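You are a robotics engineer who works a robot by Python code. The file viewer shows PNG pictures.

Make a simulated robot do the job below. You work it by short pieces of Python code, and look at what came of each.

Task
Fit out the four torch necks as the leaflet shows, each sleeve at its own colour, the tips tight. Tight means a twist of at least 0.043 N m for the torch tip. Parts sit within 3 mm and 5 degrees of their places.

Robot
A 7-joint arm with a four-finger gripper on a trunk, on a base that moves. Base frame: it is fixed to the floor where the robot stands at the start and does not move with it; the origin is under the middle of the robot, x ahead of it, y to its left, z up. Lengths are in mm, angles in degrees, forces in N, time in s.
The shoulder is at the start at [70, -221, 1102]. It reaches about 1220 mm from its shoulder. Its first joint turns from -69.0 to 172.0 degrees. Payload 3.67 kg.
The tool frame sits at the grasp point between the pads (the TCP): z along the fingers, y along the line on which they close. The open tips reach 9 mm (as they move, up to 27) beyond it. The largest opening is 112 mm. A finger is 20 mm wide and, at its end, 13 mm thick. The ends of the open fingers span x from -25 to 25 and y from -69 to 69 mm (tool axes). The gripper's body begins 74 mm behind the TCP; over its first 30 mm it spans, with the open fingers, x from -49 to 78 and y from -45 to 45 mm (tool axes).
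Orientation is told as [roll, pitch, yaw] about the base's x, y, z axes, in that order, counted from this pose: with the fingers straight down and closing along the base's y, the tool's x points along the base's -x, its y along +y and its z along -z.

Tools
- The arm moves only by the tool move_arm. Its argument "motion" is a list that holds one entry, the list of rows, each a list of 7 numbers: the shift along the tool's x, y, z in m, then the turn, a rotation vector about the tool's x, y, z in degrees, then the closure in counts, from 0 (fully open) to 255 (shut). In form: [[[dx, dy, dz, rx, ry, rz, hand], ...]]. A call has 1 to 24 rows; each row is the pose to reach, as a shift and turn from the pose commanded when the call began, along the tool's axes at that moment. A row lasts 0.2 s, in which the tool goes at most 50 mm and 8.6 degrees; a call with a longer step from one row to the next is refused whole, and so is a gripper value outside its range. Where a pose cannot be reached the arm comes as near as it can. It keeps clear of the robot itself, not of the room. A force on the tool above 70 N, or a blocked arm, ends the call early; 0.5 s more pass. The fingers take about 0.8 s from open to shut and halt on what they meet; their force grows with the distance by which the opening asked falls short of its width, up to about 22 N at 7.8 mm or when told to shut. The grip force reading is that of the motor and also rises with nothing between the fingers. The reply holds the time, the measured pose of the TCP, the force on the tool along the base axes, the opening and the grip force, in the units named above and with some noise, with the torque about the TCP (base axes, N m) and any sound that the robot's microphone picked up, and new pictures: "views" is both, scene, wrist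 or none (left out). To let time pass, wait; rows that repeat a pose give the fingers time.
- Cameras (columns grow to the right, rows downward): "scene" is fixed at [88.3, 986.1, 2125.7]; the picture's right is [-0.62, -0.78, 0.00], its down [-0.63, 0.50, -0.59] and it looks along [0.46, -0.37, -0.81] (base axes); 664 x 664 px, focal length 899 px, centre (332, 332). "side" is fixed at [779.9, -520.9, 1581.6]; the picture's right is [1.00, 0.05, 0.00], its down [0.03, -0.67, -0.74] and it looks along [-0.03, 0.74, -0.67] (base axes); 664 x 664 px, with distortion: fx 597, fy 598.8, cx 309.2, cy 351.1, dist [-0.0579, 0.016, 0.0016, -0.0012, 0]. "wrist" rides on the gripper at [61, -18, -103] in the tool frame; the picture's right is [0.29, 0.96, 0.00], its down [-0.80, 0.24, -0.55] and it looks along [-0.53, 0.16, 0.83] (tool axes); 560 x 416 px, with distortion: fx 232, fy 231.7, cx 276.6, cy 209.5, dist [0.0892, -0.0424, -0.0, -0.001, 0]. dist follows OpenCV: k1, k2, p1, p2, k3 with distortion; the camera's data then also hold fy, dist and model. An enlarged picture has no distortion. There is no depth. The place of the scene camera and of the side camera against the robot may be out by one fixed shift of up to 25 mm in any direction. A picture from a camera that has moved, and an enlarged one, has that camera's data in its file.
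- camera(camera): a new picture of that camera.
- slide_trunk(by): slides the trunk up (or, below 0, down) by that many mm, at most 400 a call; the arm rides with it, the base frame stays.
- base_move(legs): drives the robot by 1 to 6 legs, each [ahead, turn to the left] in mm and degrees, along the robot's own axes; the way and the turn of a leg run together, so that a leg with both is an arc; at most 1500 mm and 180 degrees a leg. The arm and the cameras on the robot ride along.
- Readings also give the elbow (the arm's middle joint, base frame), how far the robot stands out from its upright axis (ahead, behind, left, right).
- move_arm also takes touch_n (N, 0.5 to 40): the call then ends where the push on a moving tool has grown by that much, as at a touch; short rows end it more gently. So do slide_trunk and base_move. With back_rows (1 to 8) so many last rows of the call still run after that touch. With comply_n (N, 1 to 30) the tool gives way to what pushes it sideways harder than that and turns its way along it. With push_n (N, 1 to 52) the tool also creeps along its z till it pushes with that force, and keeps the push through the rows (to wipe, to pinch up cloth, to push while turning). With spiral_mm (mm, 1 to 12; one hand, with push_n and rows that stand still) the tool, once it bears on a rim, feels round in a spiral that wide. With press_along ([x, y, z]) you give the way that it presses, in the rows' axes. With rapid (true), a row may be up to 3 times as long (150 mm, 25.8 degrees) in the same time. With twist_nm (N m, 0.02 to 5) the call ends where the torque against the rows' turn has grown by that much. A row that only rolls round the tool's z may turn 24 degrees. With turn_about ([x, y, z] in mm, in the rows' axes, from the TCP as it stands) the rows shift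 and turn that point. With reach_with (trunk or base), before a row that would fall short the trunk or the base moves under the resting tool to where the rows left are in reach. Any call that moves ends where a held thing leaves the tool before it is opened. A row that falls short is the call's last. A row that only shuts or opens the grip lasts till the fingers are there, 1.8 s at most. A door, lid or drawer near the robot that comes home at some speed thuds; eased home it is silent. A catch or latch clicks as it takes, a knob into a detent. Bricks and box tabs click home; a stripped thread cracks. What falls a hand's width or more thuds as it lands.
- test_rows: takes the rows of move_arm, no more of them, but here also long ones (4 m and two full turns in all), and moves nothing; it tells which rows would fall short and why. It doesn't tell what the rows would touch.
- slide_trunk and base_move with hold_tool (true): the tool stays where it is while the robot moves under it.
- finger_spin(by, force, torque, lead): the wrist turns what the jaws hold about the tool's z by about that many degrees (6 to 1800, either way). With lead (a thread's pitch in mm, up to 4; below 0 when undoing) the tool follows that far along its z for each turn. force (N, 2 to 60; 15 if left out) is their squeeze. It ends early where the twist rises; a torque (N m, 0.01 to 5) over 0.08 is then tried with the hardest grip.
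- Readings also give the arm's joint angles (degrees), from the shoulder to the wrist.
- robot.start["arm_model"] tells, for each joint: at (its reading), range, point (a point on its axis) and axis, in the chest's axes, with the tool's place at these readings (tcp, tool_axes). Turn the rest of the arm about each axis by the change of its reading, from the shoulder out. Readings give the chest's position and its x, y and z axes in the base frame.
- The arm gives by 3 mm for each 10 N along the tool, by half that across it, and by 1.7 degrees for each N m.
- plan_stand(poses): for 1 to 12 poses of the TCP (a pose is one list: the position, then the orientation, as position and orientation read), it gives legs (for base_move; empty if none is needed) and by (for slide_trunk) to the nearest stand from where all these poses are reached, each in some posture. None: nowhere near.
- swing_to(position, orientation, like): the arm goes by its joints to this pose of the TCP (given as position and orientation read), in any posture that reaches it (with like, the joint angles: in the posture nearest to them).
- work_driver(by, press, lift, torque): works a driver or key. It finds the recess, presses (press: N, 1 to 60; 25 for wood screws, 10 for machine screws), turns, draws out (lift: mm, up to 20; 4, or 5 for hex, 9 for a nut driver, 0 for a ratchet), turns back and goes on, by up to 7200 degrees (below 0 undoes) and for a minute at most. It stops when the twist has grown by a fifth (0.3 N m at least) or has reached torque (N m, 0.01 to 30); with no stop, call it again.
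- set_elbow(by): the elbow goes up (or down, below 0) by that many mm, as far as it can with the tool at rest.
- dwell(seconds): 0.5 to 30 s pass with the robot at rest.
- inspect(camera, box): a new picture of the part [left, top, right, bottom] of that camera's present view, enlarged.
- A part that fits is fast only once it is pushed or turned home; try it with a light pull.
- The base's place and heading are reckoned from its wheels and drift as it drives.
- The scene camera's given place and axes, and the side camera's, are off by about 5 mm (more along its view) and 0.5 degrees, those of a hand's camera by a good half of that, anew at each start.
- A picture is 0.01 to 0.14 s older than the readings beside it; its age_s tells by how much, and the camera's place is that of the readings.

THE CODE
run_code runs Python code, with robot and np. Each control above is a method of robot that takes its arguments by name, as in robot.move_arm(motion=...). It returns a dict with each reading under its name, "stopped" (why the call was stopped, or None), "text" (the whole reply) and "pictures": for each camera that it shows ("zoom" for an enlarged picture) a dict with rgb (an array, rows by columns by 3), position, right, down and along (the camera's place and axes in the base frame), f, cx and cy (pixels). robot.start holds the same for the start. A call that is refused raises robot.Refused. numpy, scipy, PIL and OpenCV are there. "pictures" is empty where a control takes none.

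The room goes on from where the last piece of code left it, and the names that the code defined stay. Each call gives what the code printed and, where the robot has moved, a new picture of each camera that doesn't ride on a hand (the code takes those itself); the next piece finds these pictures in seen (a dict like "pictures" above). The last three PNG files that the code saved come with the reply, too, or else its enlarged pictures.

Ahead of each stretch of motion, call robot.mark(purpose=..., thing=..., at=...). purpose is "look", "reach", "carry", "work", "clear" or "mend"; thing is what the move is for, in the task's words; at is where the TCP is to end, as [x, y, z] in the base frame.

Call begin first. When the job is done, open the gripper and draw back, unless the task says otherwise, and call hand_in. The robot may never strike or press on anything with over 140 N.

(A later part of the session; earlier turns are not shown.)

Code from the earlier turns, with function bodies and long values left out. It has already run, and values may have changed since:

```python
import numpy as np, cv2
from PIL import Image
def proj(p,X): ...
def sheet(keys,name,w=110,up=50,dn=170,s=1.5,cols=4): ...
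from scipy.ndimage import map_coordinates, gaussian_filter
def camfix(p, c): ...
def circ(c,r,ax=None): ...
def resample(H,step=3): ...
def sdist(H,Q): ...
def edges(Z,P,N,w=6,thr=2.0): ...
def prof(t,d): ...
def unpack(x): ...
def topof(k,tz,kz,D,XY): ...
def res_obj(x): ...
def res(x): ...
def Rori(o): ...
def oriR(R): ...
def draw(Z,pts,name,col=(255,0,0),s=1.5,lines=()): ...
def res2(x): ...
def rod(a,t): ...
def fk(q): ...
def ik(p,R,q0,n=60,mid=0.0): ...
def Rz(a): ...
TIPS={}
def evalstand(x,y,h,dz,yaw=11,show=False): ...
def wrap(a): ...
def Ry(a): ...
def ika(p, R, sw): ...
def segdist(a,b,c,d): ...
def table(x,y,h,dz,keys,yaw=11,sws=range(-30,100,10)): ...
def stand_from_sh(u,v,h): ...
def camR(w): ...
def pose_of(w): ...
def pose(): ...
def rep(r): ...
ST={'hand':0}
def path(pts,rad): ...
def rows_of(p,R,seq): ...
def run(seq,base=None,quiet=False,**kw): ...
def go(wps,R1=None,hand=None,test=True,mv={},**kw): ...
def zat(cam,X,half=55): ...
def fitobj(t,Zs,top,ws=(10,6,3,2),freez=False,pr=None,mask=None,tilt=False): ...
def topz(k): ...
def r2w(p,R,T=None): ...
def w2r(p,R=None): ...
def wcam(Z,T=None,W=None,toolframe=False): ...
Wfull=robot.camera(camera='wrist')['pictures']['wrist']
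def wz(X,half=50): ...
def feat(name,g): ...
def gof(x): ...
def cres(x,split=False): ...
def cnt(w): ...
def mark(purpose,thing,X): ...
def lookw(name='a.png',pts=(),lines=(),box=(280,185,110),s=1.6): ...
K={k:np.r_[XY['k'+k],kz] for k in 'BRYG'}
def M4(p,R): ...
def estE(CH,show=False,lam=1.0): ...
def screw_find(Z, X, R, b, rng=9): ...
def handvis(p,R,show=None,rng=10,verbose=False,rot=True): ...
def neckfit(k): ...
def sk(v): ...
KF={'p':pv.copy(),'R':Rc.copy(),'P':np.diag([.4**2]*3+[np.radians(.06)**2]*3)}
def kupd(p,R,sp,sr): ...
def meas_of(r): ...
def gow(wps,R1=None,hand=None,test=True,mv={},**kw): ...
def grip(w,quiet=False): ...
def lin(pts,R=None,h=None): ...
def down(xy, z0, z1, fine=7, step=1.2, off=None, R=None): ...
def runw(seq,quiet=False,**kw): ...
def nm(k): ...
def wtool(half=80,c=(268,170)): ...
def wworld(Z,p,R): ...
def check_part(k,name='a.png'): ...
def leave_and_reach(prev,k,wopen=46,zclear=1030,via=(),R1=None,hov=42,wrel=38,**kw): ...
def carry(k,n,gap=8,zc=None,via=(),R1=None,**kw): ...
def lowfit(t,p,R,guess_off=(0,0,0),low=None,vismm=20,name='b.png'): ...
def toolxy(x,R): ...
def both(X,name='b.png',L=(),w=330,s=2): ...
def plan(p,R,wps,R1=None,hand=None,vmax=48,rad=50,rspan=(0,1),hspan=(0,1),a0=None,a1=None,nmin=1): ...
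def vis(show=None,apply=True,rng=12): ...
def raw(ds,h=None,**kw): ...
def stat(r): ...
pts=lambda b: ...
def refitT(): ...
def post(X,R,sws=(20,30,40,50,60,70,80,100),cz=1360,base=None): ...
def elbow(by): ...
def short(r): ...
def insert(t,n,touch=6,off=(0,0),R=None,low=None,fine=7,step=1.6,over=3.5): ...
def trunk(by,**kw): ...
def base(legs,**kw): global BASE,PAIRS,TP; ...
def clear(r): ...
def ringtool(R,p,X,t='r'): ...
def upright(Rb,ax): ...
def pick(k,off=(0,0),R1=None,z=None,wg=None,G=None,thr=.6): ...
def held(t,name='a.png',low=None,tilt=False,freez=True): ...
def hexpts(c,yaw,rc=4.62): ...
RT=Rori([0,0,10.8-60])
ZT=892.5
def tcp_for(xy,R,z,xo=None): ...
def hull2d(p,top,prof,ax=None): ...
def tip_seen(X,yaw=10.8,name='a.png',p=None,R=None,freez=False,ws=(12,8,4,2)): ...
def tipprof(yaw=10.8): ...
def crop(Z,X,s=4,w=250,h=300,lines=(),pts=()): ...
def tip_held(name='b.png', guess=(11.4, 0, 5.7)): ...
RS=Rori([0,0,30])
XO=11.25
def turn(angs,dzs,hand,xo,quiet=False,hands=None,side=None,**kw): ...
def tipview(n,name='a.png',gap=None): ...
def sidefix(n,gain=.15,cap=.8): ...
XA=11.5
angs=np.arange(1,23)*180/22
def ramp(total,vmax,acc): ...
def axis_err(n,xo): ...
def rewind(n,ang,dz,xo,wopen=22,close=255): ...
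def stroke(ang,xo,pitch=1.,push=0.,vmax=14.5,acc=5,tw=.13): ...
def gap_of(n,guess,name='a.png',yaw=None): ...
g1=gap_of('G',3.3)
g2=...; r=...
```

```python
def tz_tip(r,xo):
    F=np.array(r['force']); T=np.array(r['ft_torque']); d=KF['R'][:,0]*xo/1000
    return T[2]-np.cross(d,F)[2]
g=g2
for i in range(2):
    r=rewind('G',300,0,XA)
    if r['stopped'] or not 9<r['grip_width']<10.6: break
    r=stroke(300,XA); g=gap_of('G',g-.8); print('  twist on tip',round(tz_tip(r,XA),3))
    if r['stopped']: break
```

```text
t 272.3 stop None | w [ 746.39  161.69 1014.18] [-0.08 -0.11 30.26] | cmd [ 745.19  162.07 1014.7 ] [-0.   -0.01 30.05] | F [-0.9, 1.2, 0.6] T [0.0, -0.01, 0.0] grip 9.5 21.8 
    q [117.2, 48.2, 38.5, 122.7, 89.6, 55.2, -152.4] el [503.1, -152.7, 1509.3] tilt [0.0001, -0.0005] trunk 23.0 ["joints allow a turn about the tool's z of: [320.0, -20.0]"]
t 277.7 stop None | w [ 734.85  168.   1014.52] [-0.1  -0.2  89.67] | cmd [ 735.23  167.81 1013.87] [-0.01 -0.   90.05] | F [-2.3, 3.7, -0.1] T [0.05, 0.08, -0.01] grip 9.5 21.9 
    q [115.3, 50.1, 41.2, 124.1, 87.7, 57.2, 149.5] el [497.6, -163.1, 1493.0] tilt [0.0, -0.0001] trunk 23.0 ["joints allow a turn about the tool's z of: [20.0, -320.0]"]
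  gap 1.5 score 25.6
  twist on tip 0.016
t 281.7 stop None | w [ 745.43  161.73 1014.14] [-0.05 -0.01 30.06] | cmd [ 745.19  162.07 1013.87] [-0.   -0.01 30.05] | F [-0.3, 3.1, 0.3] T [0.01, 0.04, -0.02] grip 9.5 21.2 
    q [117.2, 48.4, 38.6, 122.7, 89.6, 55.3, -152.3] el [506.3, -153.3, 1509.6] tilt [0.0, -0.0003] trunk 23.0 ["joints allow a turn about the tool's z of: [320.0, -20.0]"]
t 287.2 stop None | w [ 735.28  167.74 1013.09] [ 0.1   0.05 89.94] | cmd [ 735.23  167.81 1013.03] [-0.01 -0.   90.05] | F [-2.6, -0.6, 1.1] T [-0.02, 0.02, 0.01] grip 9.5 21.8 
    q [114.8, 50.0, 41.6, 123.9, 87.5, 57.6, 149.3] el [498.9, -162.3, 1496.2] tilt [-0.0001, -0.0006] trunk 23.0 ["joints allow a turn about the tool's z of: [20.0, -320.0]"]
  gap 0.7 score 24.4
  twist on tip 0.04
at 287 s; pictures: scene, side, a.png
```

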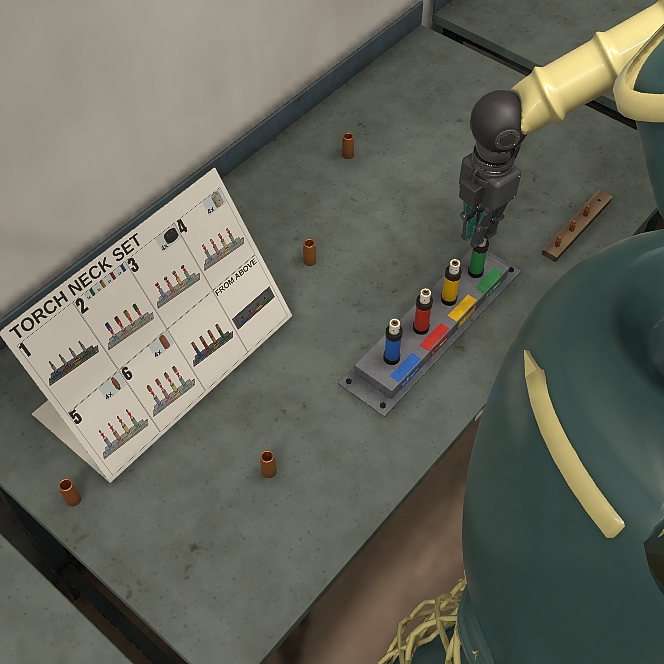

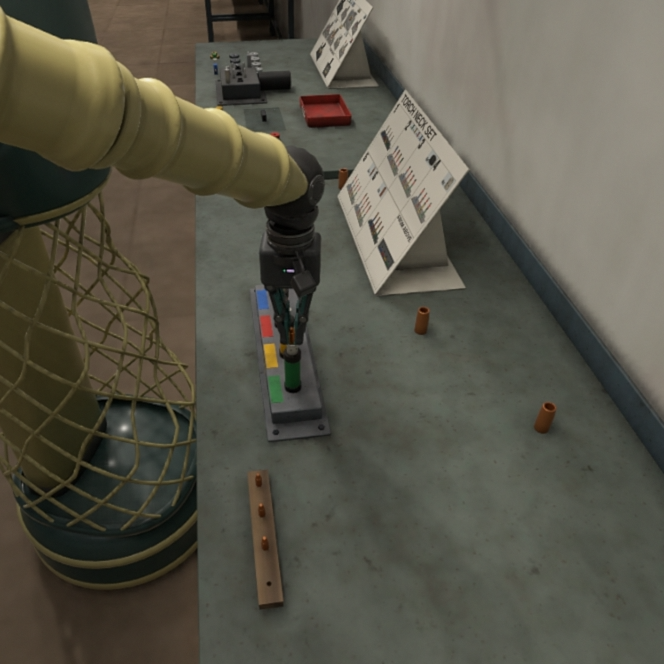

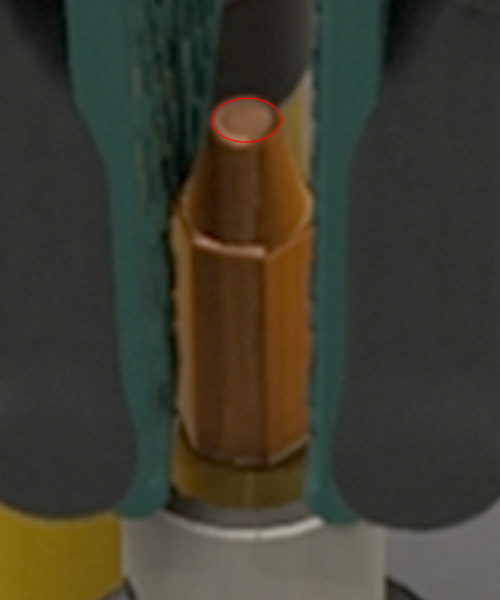

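```python
r=rewind('G',300,0,XA); tot=0
for ang,v in ((120,8),(96,4.8),(84,4.8)):
    a=np.linspace(0,ang,int(np.ceil(ang/v))+1)[1:]
    r=turn(a,a/360,255,XA,twist_nm=.10,side=sidefix(len(a),.1,.4)); tot+=ST['turned']; print('  total',round(tot),'twist on tip',round(tz_tip(r,XA),3))
    if r['stopped']: break
tipview('G',gap=0)
```

```text
t 291.1 stop None | w [ 747.15  161.8  1012.39] [-0.01 -0.01 30.3 ] | cmd [ 745.19  162.07 1013.04] [-0.   -0.01 30.05] | F [0.2, 2.3, 0.6] T [0.02, 0.01, -0.05] grip 9.5 21.8 
    q [117.3, 47.8, 38.2, 122.5, 89.8, 54.8, -152.6] el [505.7, -150.1, 1510.6] tilt [0.0001, -0.0005] trunk 23.0 ["joints allow a turn about the tool's z of: [320.0, -20.0]"]
t 295.9 stop None | w [ 735.86  142.96 1012.14] [ -0.1   -0.42 -90.23] | cmd [ 735.27  145.04 1012.7 ] [  0.01   0.   -89.95] | F [-0.5, -5.0, 0.3] T [-0.08, 0.01, 0.02] grip 9.5 21.9 
    q [118.1, 50.6, 37.5, 123.4, 88.7, 56.2, -33.2] el [486.6, -169.1, 1507.0] tilt [0.0, -0.0012] trunk 23.0 ["joints allow a turn about the tool's z of: [200.0, -130.0]"]
  total 120 twist on tip 0.014
t 300.1 stop None | w [ 723.63  157.27 1011.88] [  0.19  -0.43 173.93] | cmd [ 723.77  157.33 1012.43] [ -0.     0.01 174.05] | F [-4.1, -0.3, -0.4] T [-0.05, 0.13, 0.0] grip 9.5 21.7 
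    q [117.1, 50.7, 38.6, 125.1, 87.9, 56.7, 64.7] el [486.3, -165.8, 1500.4] tilt [-0.0003, -0.0003] trunk 23.0 ["joints allow a turn about the tool's z of: [100.0, -230.0]"]
  total 216 twist on tip 0.008
t 305.7 stop None | w [ 736.21  167.47 1011.16] [ 0.23  0.18 90.01] | cmd [ 734.79  167.61 1012.2 ] [-0.01 -0.   90.05] | F [1.2, -0.5, 1.8] T [-0.03, -0.03, 0.04] grip 9.5 22.1 
    q [114.8, 49.8, 41.4, 123.9, 87.5, 57.6, 149.4] el [498.5, -161.1, 1494.2] tilt [0.0, -0.0006] trunk 23.0 ["joints allow a turn about the tool's z of: [20.0, -320.0]"]
  total 300 twist on tip 0.026
at 306 s; pictures: scene, side, a.png
```

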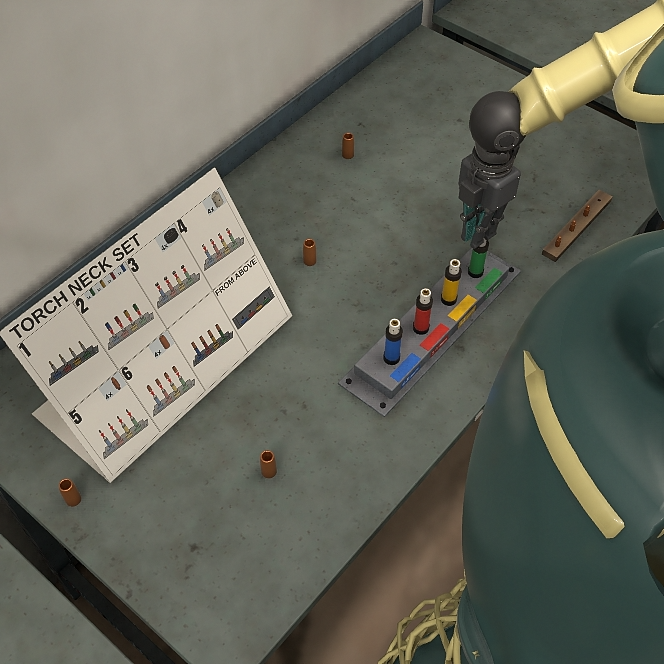

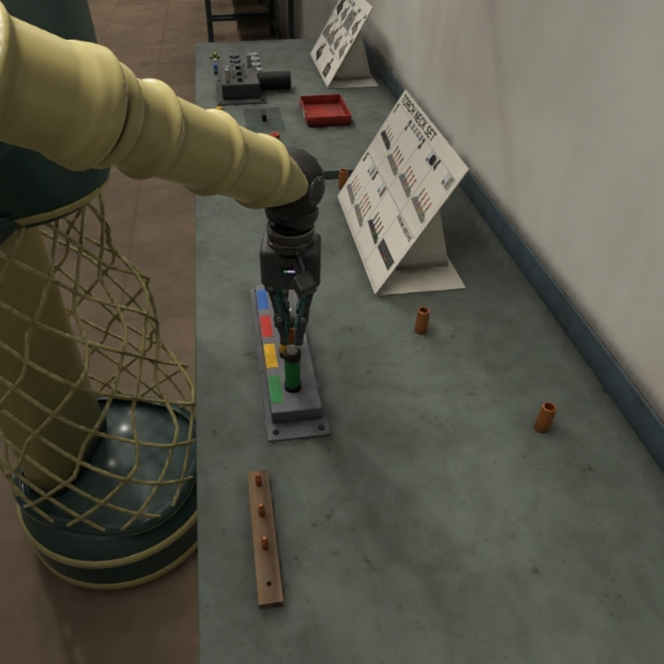

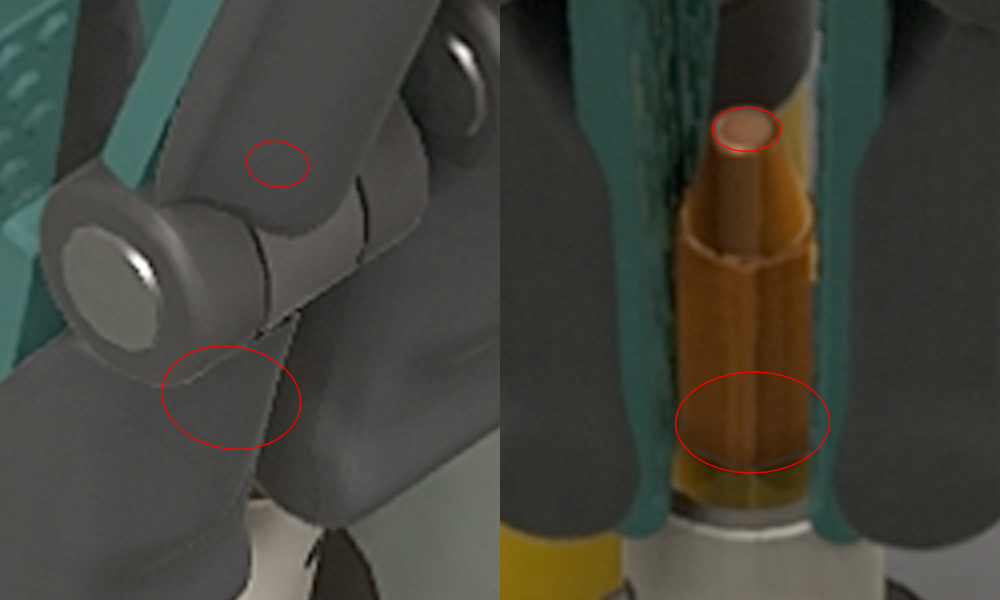

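```python
a=np.array([1.5,3,4.5,6,7.5])
r=turn(a,a*0,255,XA,twist_nm=.05); print(r['text']); print(round(tz_tip(r,XA),3))
tipview('G',gap=0)
```

```text
t 306.9 stop None | w [ 736.04  167.9  1011.46] [ 0.02 -0.03 82.61] | cmd [ 736.29  167.51 1012.2 ] [-0.01 -0.   82.55] | F [-1.7, -0.5, -0.2] T [0.02, 0.03, -0.01] grip 9.5 21.1 
    q [114.8, 49.9, 41.4, 123.7, 87.6, 57.4, 156.6] el [501.6, -162.6, 1494.8] tilt [0.0001, -0.0006] trunk 23.0 ["joints allow a turn about the tool's z of: [10.0, -320.0]"]
t: 306.9
position: [736.6, 165.5, 1011.5]
orientation: [0.0, 0.0, 82.4]
force: [-1.7, -0.5, -0.2]
ft_torque: [0.02, 0.03, -0.01]
grip_width: 9.5
finger_force: 21.1
joint angles: [114.8, 49.9, 41.4, 123.7, 87.6, 57.4, 156.6]
elbow: [501.6, -162.6, 1494.8]
joints allow a turn about the tool's z of: [10.0, -320.0]
trunk travel left (down, up): [-817.0, 23.0]
robot x, y, heading: [195.2, 495.8, -8.6]
stands out: [649.0, 280.0, 300.0, 700.0]
chest position: [193.8, 496.2, 1372.1]
chest axes: [[0.9882, -0.1529, -0.0002], [0.1529, 0.9882, 0.0006], [0.0001, -0.0006, 1.0]]
stops so far: 1
0.009
at 307 s; pictures: scene, side, a.png
```

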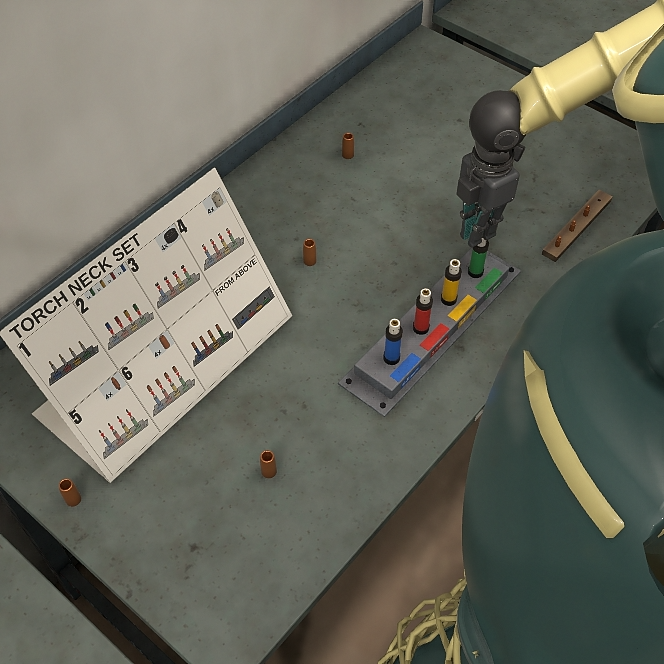

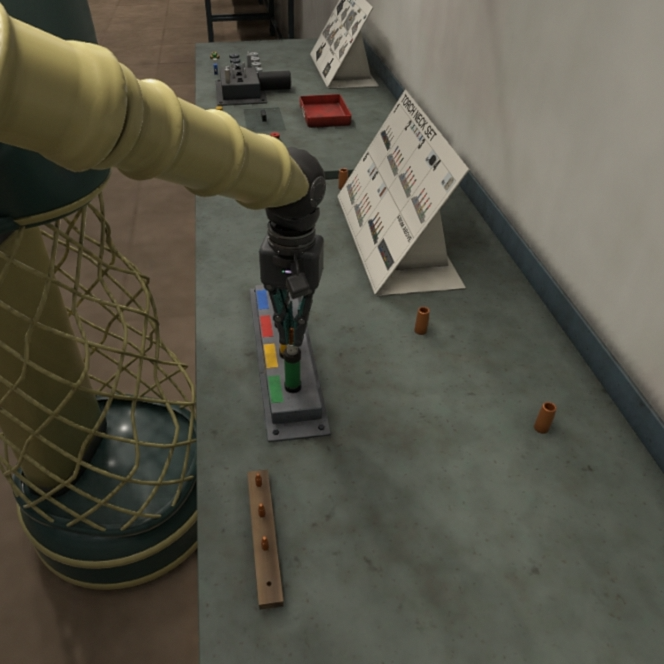

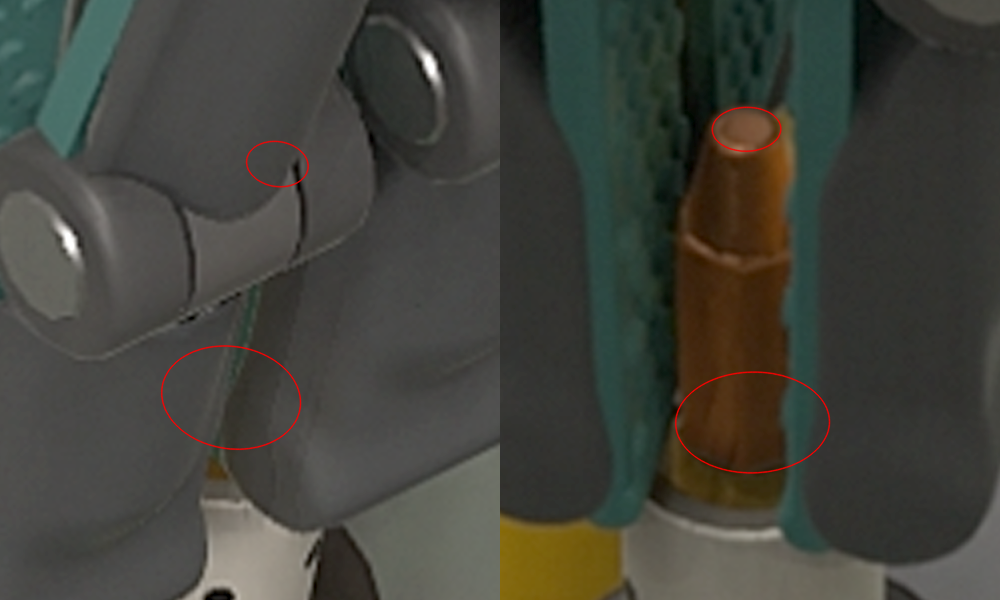

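```python
def hexview(n,name):
    Z=zat('side',K[n]+[0,0,10]); return crop(Z,K[n]+[0,0,12],s=5,w=150,h=330,lines=[proj(Z,circ(K[n]+[0,0,23.8],2.1))])
r=rewind('G',187.5,0,XA); ims=[hexview('G','')]; tot=0
for ang,v in ((90,4.5),(90,4.5)):
    a=np.linspace(0,ang,int(np.ceil(ang/v))+1)[1:]
    r=turn(a,a/360*.5,255,XA,twist_nm=.08); tot+=ST['turned']; print('  total',round(tot),'twist on tip',round(tz_tip(r,XA),3))
    if r['stopped']: break
ims.append(hexview('G','')); Image.fromarray(np.hstack(ims)).save('a.png')
draw(wtool(46,proj(wcam(Wfull,toolframe=True),[11.4,0,25])),[],'b.png',s=1.6)
```

```text
t 309.8 stop None | w [ 735.42  144.24 1011.28] [  0.09   0.23 -89.97] | cmd [ 735.25  144.81 1012.2 ] [  0.01   0.   -89.95] | F [-1.3, 1.4, 2.1] T [0.02, 0.0, 0.0] grip 9.5 22.2 
    q [118.1, 50.6, 37.2, 123.3, 88.9, 55.2, -33.9] el [482.4, -166.6, 1505.0] tilt [-0.0001, -0.0003] trunk 23.0 ["joints allow a turn about the tool's z of: [200.0, -130.0]"]
  stopped: stopped in row 2: the torque grew by the amount asked; the commanded pose is now the measured one row angle 9.0 reached 2.3
t 310.7 stop stopped in row 2: the torque grew by the amount asked; the c | w [ 734.59  143.72 1011.17] [ -0.41  -0.1  -92.26] | cmd [ 734.78  144.82 1012.19] [  0.01   0.   -92.26] | F [-2.6, -0.8, -0.5] T [0.02, 0.05, 0.0] grip 9.5 21.6 
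    q [117.6, 50.6, 37.7, 123.1, 89.2, 56.0, -31.6] el [486.7, -163.3, 1506.5] tilt [0.0, -0.0004] trunk 23.0 ["joints allow a turn about the tool's z of: [200.0, -140.0]"]
  total 2 twist on tip -0.03
at 311 s; pictures: scene, side, a.png, b.png
```

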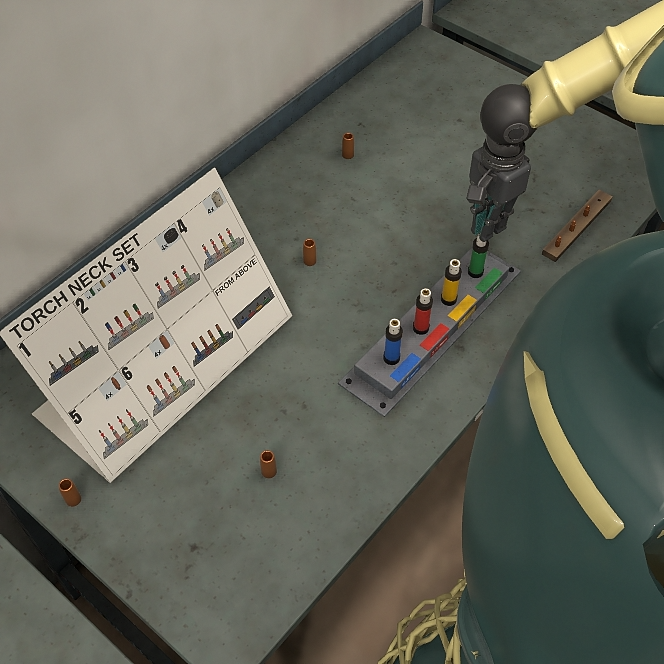

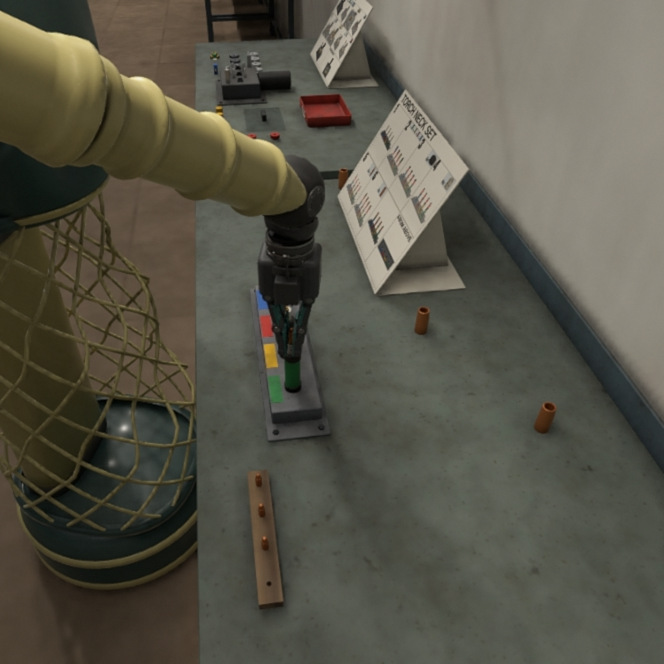

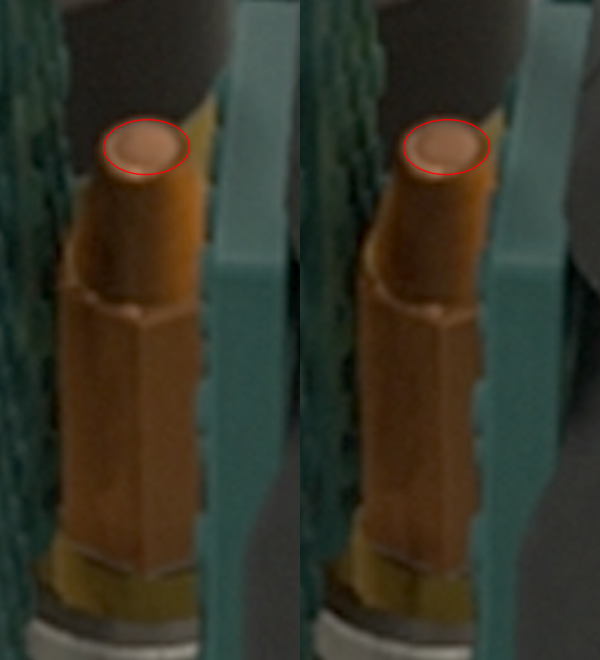

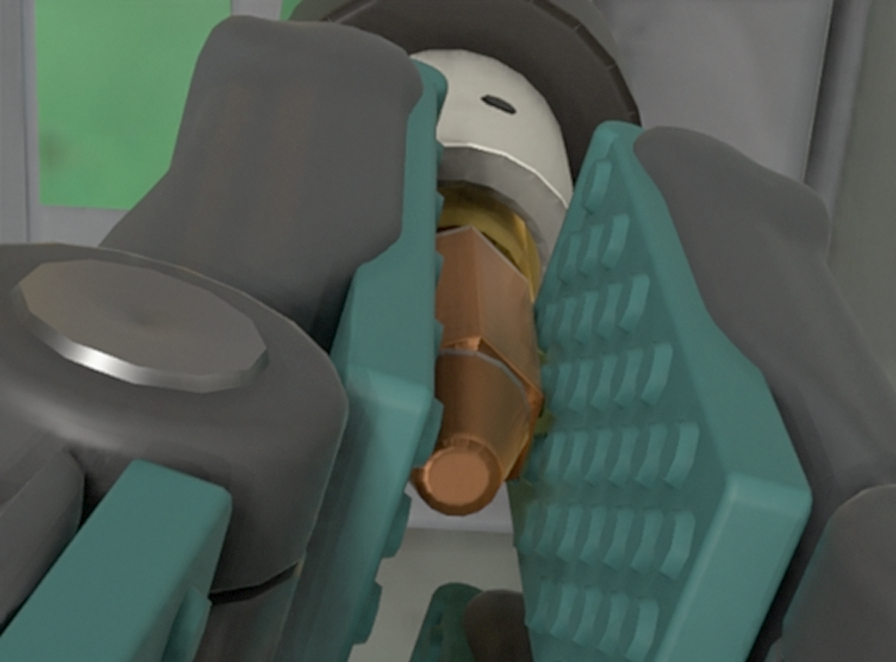

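```python
def wtip(): return draw(wtool(46,proj(wcam(Wfull,toolframe=True),[11.4,0,18])),[],None,s=2.4)[250:850,520:860]
w0=wtip(); s0=hexview('G','')
a=np.array([1.5,4.5,8.5,12.5,16.5,20])
r=turn(a,a*0,255,XA,twist_nm=.15); print('twist on tip',round(tz_tip(r,XA),3))
w1=wtip(); s1=hexview('G','')
Image.fromarray(np.hstack([w0,w1,s0[:600],s1[:600]])).save('a.png')
```

```text
t 312.1 stop None | w [ 731.37  144.76 1011.97] [  -0.42   -0.3  -112.09] | cmd [ 730.88  145.67 1012.19] [   0.01    0.01 -112.26] | F [-1.7, 0.3, 1.3] T [-0.01, -0.03, 0.09] grip 9.5 21.9 
    q [117.8, 50.6, 37.4, 123.6, 89.0, 55.9, -11.5] el [487.6, -164.5, 1506.9] tilt [-0.0003, -0.0008] trunk 23.0 ["joints allow a turn about the tool's z of: [180.0, -160.0]"]
twist on tip 0.071
at 312 s; pictures: scene, side, a.png
```

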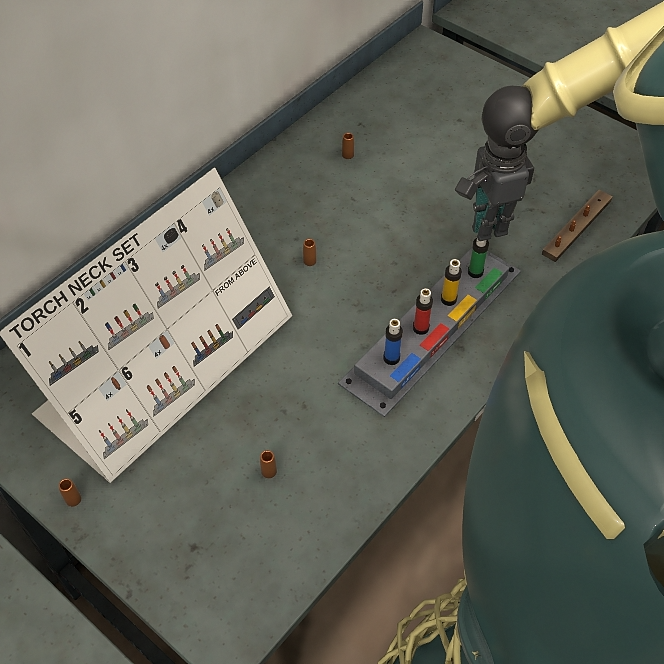

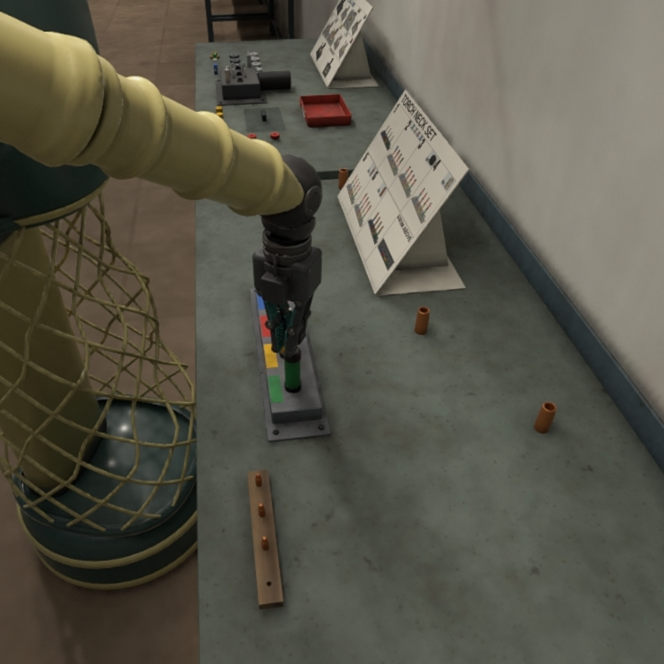

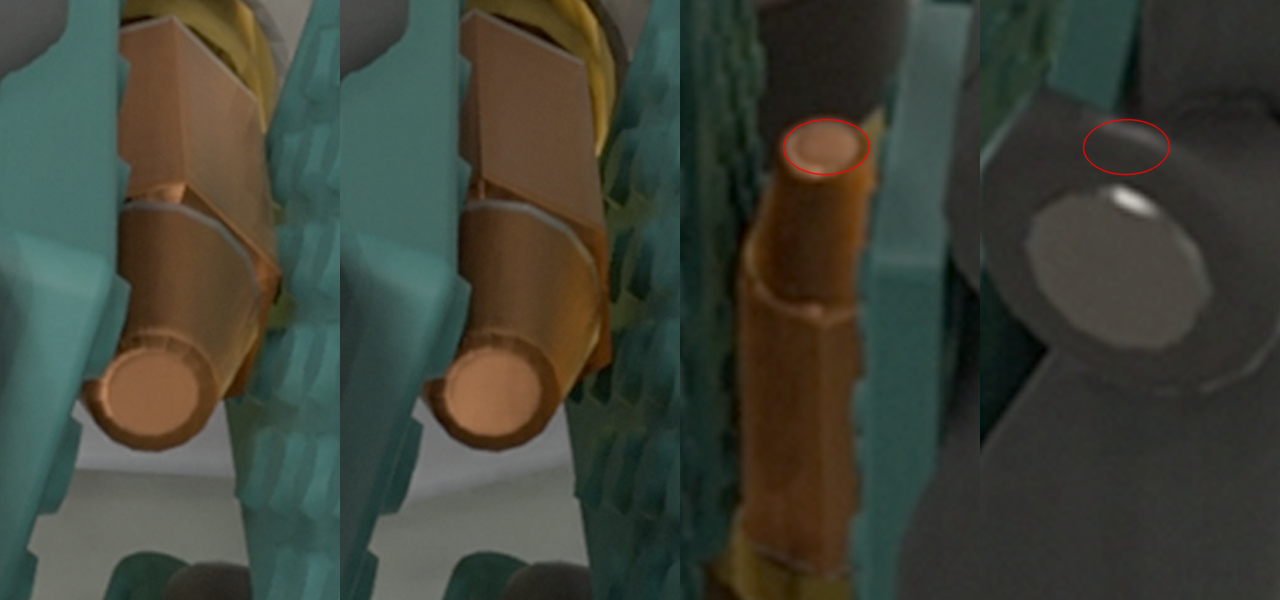

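```python
import inspect as _i
vals=[];Fs=[]
for i in range(14):
    r=robot.dwell(seconds=0.5); vals.append(tz_tip(r,XA)); Fs.append(r['force'])
print(np.round(vals,3),np.mean(vals),np.std(vals)/np.sqrt(len(vals)),np.mean(Fs,0)); print(r['text'])
ST['r']=r
```

```text
[ 0.06 -0.01  0.02 -0.    0.04  0.07  0.04  0.02  0.02 -0.    0.01  0.02 -0.01  0.01] 0.02086178280528225 0.005970013923497852 [-0.99  1.66  0.79]
t: 319.2
position: [732.0, 142.2, 1012.6]
orientation: [-0.6, -0.2, -112.7]
force: [-0.7, 2.2, 0.8]
mean force: [-0.34, 2.12, 0.64]
ft_torque: [0.04, -0.01, 0.03]
grip_width: 9.5
finger_force: 22.1
joint angles: [117.8, 50.8, 37.4, 123.6, 89.1, 55.9, -11.2]
elbow: [483.6, -165.7, 1507.2]
trunk travel left (down, up): [-817.0, 23.0]
robot x, y, heading: [195.2, 495.8, -8.6]
stands out: [651.0, 280.0, 300.0, 707.0]
chest position: [193.2, 496.0, 1370.6]
chest axes: [[0.9883, -0.1528, -0.0001], [0.1528, 0.9883, 0.0004], [0.0, -0.0004, 1.0]]
stops so far: 1
at 319 s; pictures: scene, side
```

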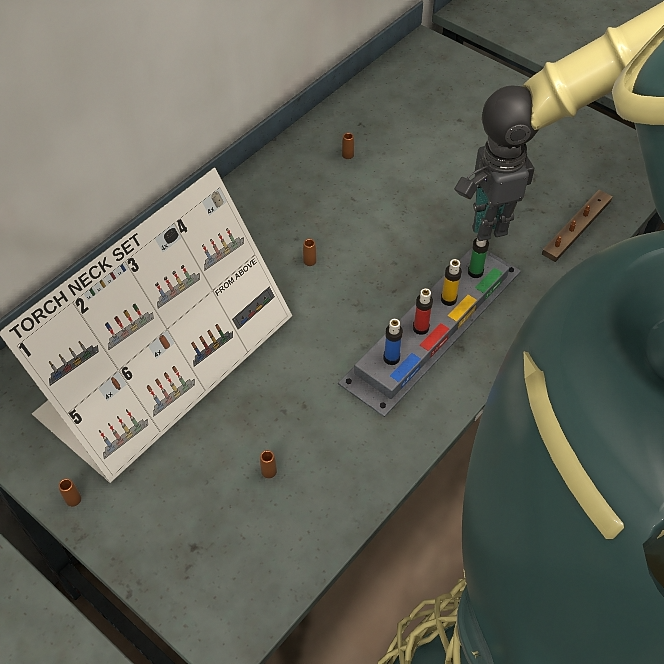

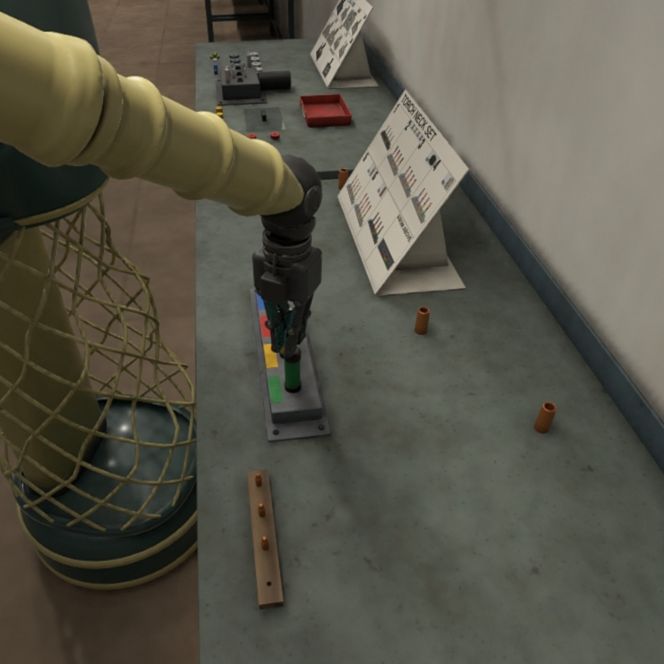

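```python
ST['w']=meas_of(ST['r'])
def to_tip(k,prev,zc=1050):
    p=KF['p'].copy(); Hh=tcp_for(TIPS[k],RT,922); 
    mark('clear',prev,np.r_[p[:2],zc]); grip(26,quiet=True)
    mark('reach','torch tip',np.r_[Hh[:2],ZT])
    return gow([[*p[:2],zc],[*Hh[:2],zc-20],Hh],RT,hand=cnt(26),rad=[18,70],vmax=40,rspan=(.12,.9))
print(TIPS, oriR(RT), oriR(RS))
for n in 'YRB':
    print(n); post(tcp_for(K[n],RS,1020),RS,sws=(70,),cz=1370)
```

```text
{'t1': array([697.51, -19.41, 886.6 ]), 't2': array([706.88, -68.53, 886.6 ]), 't3': array([ 716.16, -117.62,  886.6 ]), 't4': array([ 725.52, -166.72,  886.6 ])} [  0.    0.  -49.2] [ 0.  0. 30.]
Y
  sw 70 [ 104.   48.   57.  126.   84.   66. -142.] margin 18 elbow chest [ 434. -588.   68.] wrist [ 569. -170. -128.] leaflet 405
R
  sw 70 [ 102.   40.   59.  128.   83.   66. -132.] margin 16 elbow chest [ 485. -530.   69.] wrist [ 542.  -94. -128.] leaflet 376
B
  sw 70 [ 101.   30.   62.  128.   83.   66. -122.] margin 16 elbow chest [ 529. -458.   68.] wrist [ 515.  -19. -128.] leaflet 363
at 319 s; pictures: none, as the robot has not moved
```

```python
r=to_tip('t3','torch tip'); clear(r)
vis()
x,c,q=tip_seen(TIPS['t3'])
tipview('G','b.png',gap=0)
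```

```text
t 323.5 stop None | w [ 722.29 -126.21  922.45] [ -0.47   0.22 -49.46] | cmd [ 723.07 -126.16  922.22] [ -0.04   0.02 -49.23] | F [-0.5, 0.6, -0.5] T [-0.02, 0.0, 0.03] grip 25.5 0.0 
    q [117.1, 68.0, 28.3, 104.4, 91.4, 53.2, -108.6] el [355.0, -233.2, 1435.8] tilt [0.0001, -0.0009] trunk 23.0 ["joints allow a turn about the tool's z of: [280.0, -60.0]"]
  forearm axis to leaflet edge 680 wrist u 688 wrist z 1144 chest z 1368.7
  vis [ 722.68 -126.18  922.34] [ -0.04   0.02 -49.23] (0, 0) minus cmd [-0.39 -0.02  0.12] minus w [ 0.39  0.02 -0.12] tilt [0.0001, -0.0009]
  tip off by [ 0.76  0.57 -0.  ] in tool [10.91  1.32 35.63] [0.57]
at 323 s; pictures: scene, side, a.png, b.png
```

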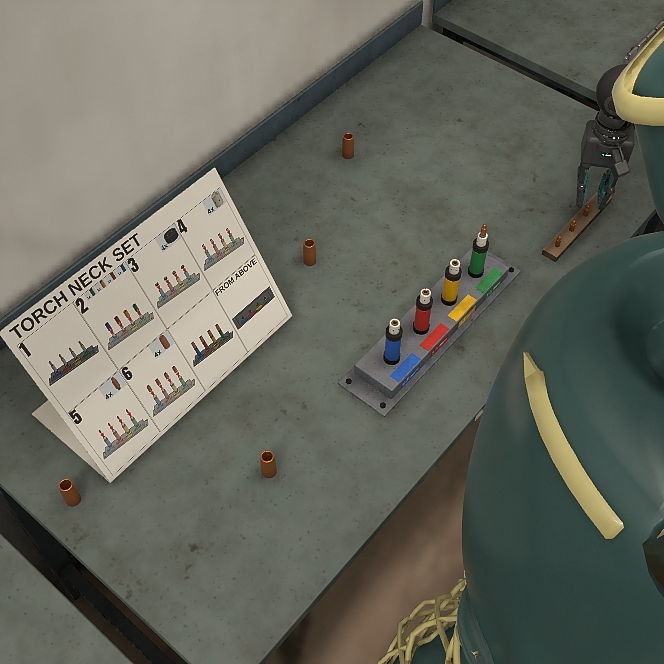

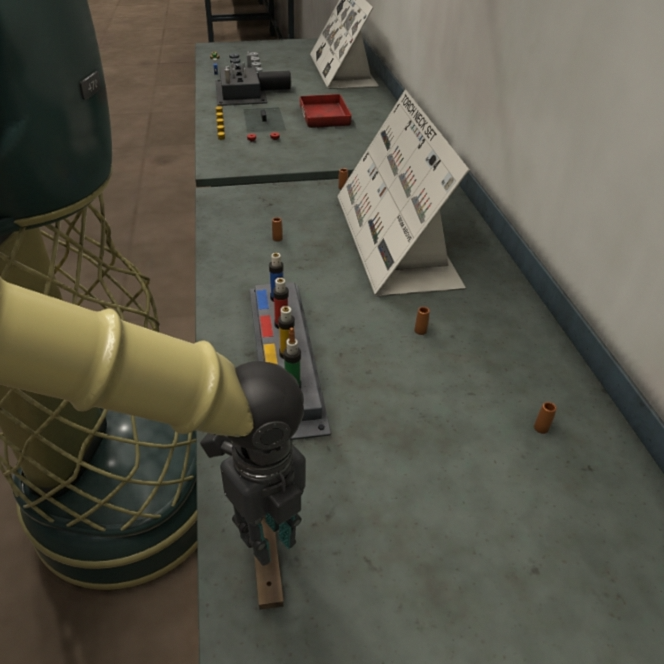

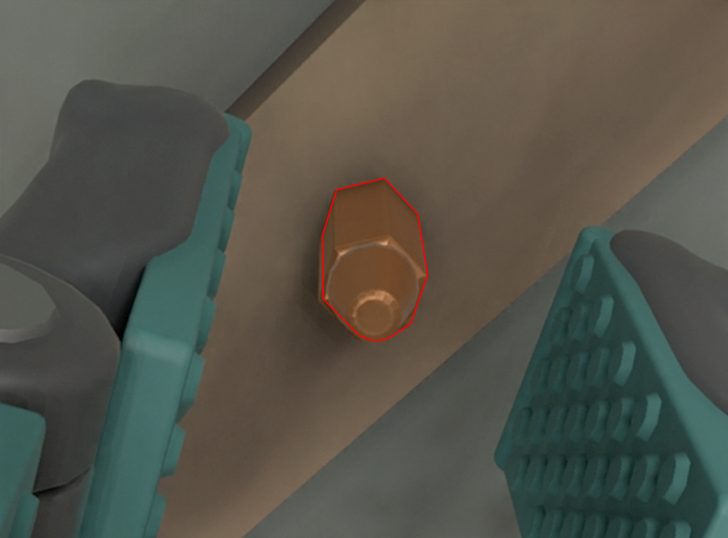

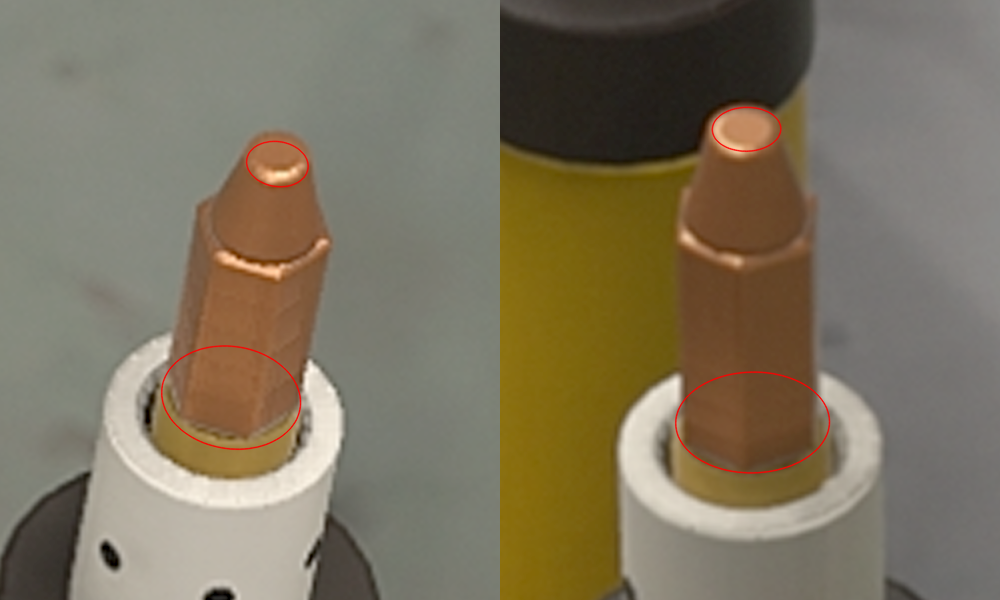

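```python
def descend_tip(k,c):
    e=KF['R']@np.r_[c[0]-XO,c[1],0]*.7; G=np.r_[(KF['p']+e)[:2],ZT]
    seq=plan(KF['p'],KF['R'],[G+[0,0,14],G],RT,hand=cnt(22),a0=8,a1=3,rad=6,rspan=(0,.5),hspan=(.2,1))
    r=runw(seq); return tip_seen(TIPS[k]+np.r_[e[:2],0])
x,c,q=descend_tip('t3',c)
```

```text
t 325.2 stop None | w [ 722.39 -126.49  892.52] [ -0.34   0.42 -49.43] | cmd [ 723.48 -125.91  892.5 ] [ -0.03   0.03 -49.23] | F [-0.5, 0.3, 0.2] T [-0.02, 0.03, -0.05] grip 22.3 0.1 
    q [112.5, 66.9, 29.7, 102.6, 91.1, 50.2, -108.7] el [371.9, -234.1, 1424.5] tilt [0.0, -0.0009] trunk 23.0 ["joints allow a turn about the tool's z of: [280.0, -60.0]"]
  tip off by [-0.42  0.21  0.  ] in tool [11.25  0.62  5.91] [0.52]
at 325 s; pictures: scene, side, a.png
```

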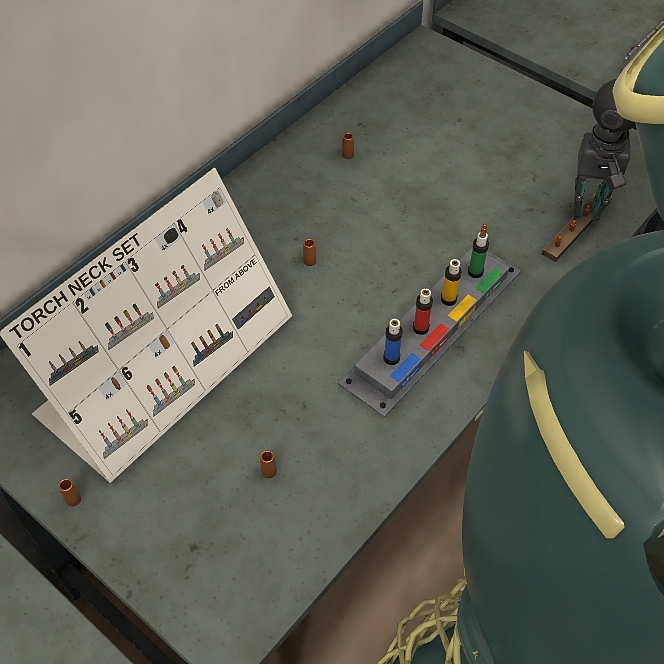

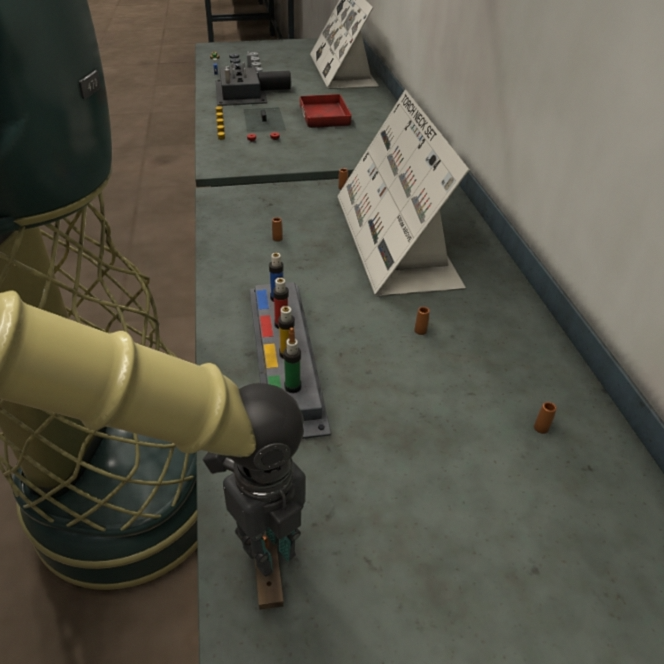

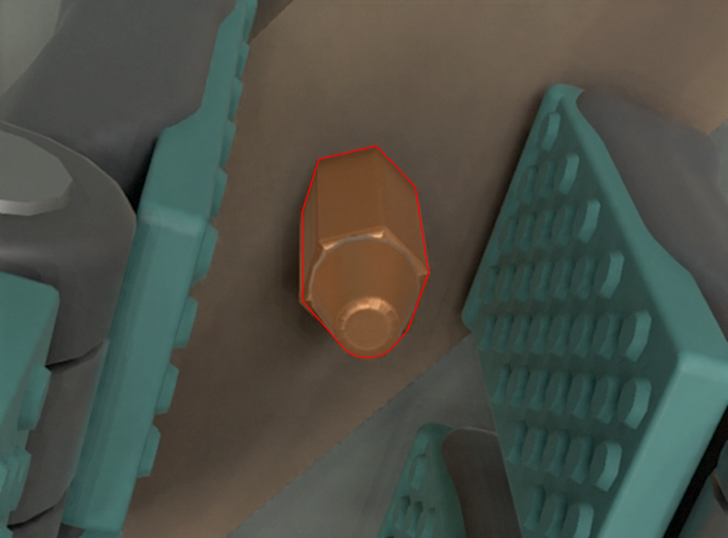

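```python
def close_tip(c):
    q=KF['p']+KF['R']@np.r_[0,c[1],0]
    r=runw([(q,KF['R'],cnt(18)),(q,KF['R'],255)]); return r
r=close_tip(c); ch=tip_held()
```

```text
t 326.3 stop None | w [ 723.09 -126.23  892.95] [ -0.08   0.09 -49.51] | cmd [ 723.74 -125.65  892.62] [ -0.04   0.03 -49.25] | F [0.5, 1.0, 0.3] T [0.01, -0.01, -0.03] grip 10.0 22.1 
    q [112.6, 67.0, 29.6, 102.8, 90.6, 50.0, -108.3] el [370.9, -232.9, 1427.7] tilt [0.0001, -0.0008] trunk 23.0 ["joints allow a turn about the tool's z of: [280.0, -60.0]"]
  held tip in tool [11.54 -0.25  5.7 ] [0.43]
at 326 s; pictures: scene, side, b.png
```

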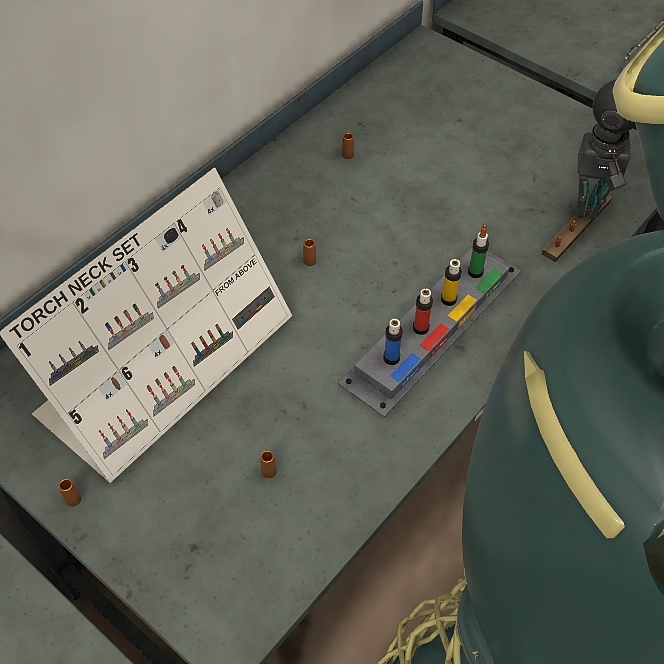

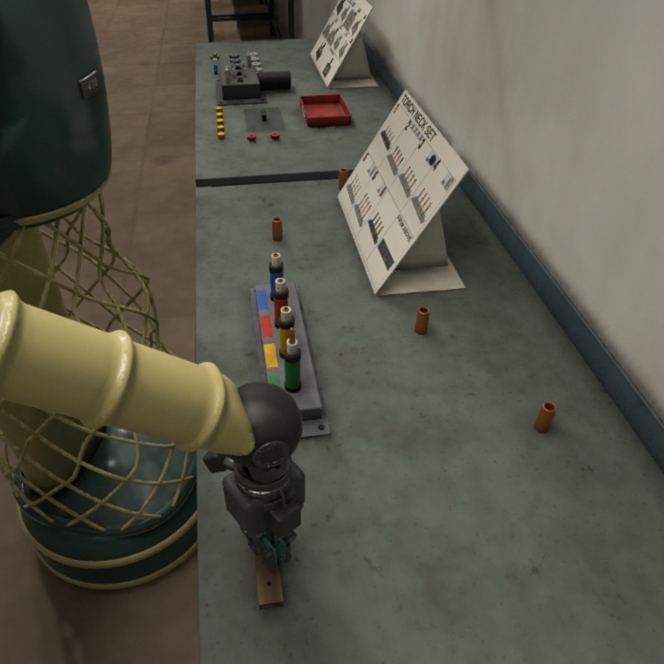

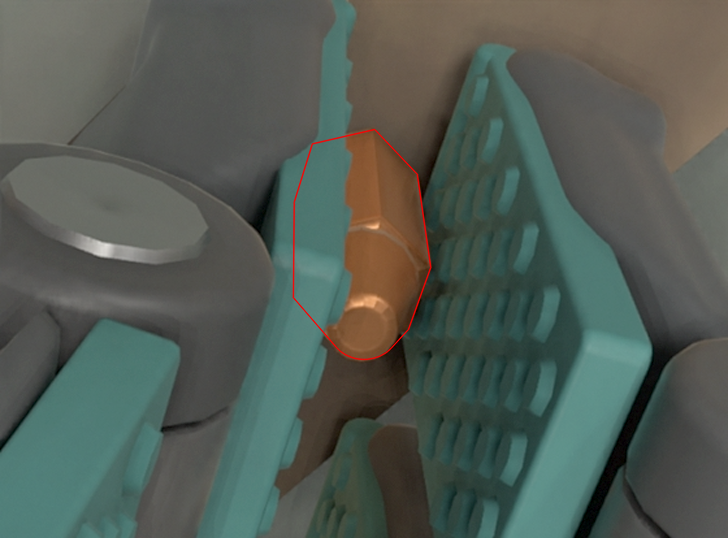

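```python
def carry_tip(n,Rs,zc=1068):
    p=KF['p'].copy(); Hh=tcp_for(K[n],Rs,1024,xo=11.5)
    mark('carry','torch tip',np.r_[Hh[:2],1016.8])
    a=np.r_[p[:2],p[2]+45]; b=np.r_[K['G'][0]-5,75,zc]
    seq=plan(p,KF['R'],[a,b,[*Hh[:2],zc],Hh],Rs,vmax=42,rad=[22,60,28],rspan=(.1,.88),a0=7)
    P=np.array([s[0] for s in seq]); print('min z over fitted necks',P[(P[:,1]>110)&(P[:,1]<K[n][1]-35)][:,2].min() if ((P[:,1]>110)&(P[:,1]<K[n][1]-35)).any() else None,len(seq))
    t=robot.test_rows(motion=[rows_of(p,KF['R'],seq[::-1][::(len(seq)+23)//24][::-1])])['text']; assert t.startswith('every row'),t
    return runw(seq)
RS=Rori([0,0,33]); r=carry_tip('Y',RS); p,Rv,nn=vis(); ch=tip_held()
Zs=tipview('Y','a.png')
```

```text
min z over fitted necks 1068.0 20
t 330.5 stop None | w [ 731.77  241.4  1023.86] [ 0.04  0.45 32.99] | cmd [ 730.79  241.05 1023.9 ] [ 0.    0.03 32.98] | F [-0.7, -0.4, 0.0] T [0.02, 0.01, -0.04] grip 10.0 22.1 
    q [115.9, 41.1, 42.3, 126.0, 89.6, 55.3, -144.9] el [551.4, -109.0, 1524.9] tilt [0.0002, -0.0004] trunk 23.0 ["joints allow a turn about the tool's z of: [310.0, -20.0]"]
  vis [ 731.26  241.41 1024.18] [ 0.22  0.19 32.55] (4, 4) minus cmd [0.47 0.36 0.28] minus w [-0.52  0.01  0.32] tilt [0.0002, -0.0004]
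  held tip in tool [11.56 -0.24  5.7 ] [0.44]
at 331 s; pictures: scene, side, b.png, a.png
```

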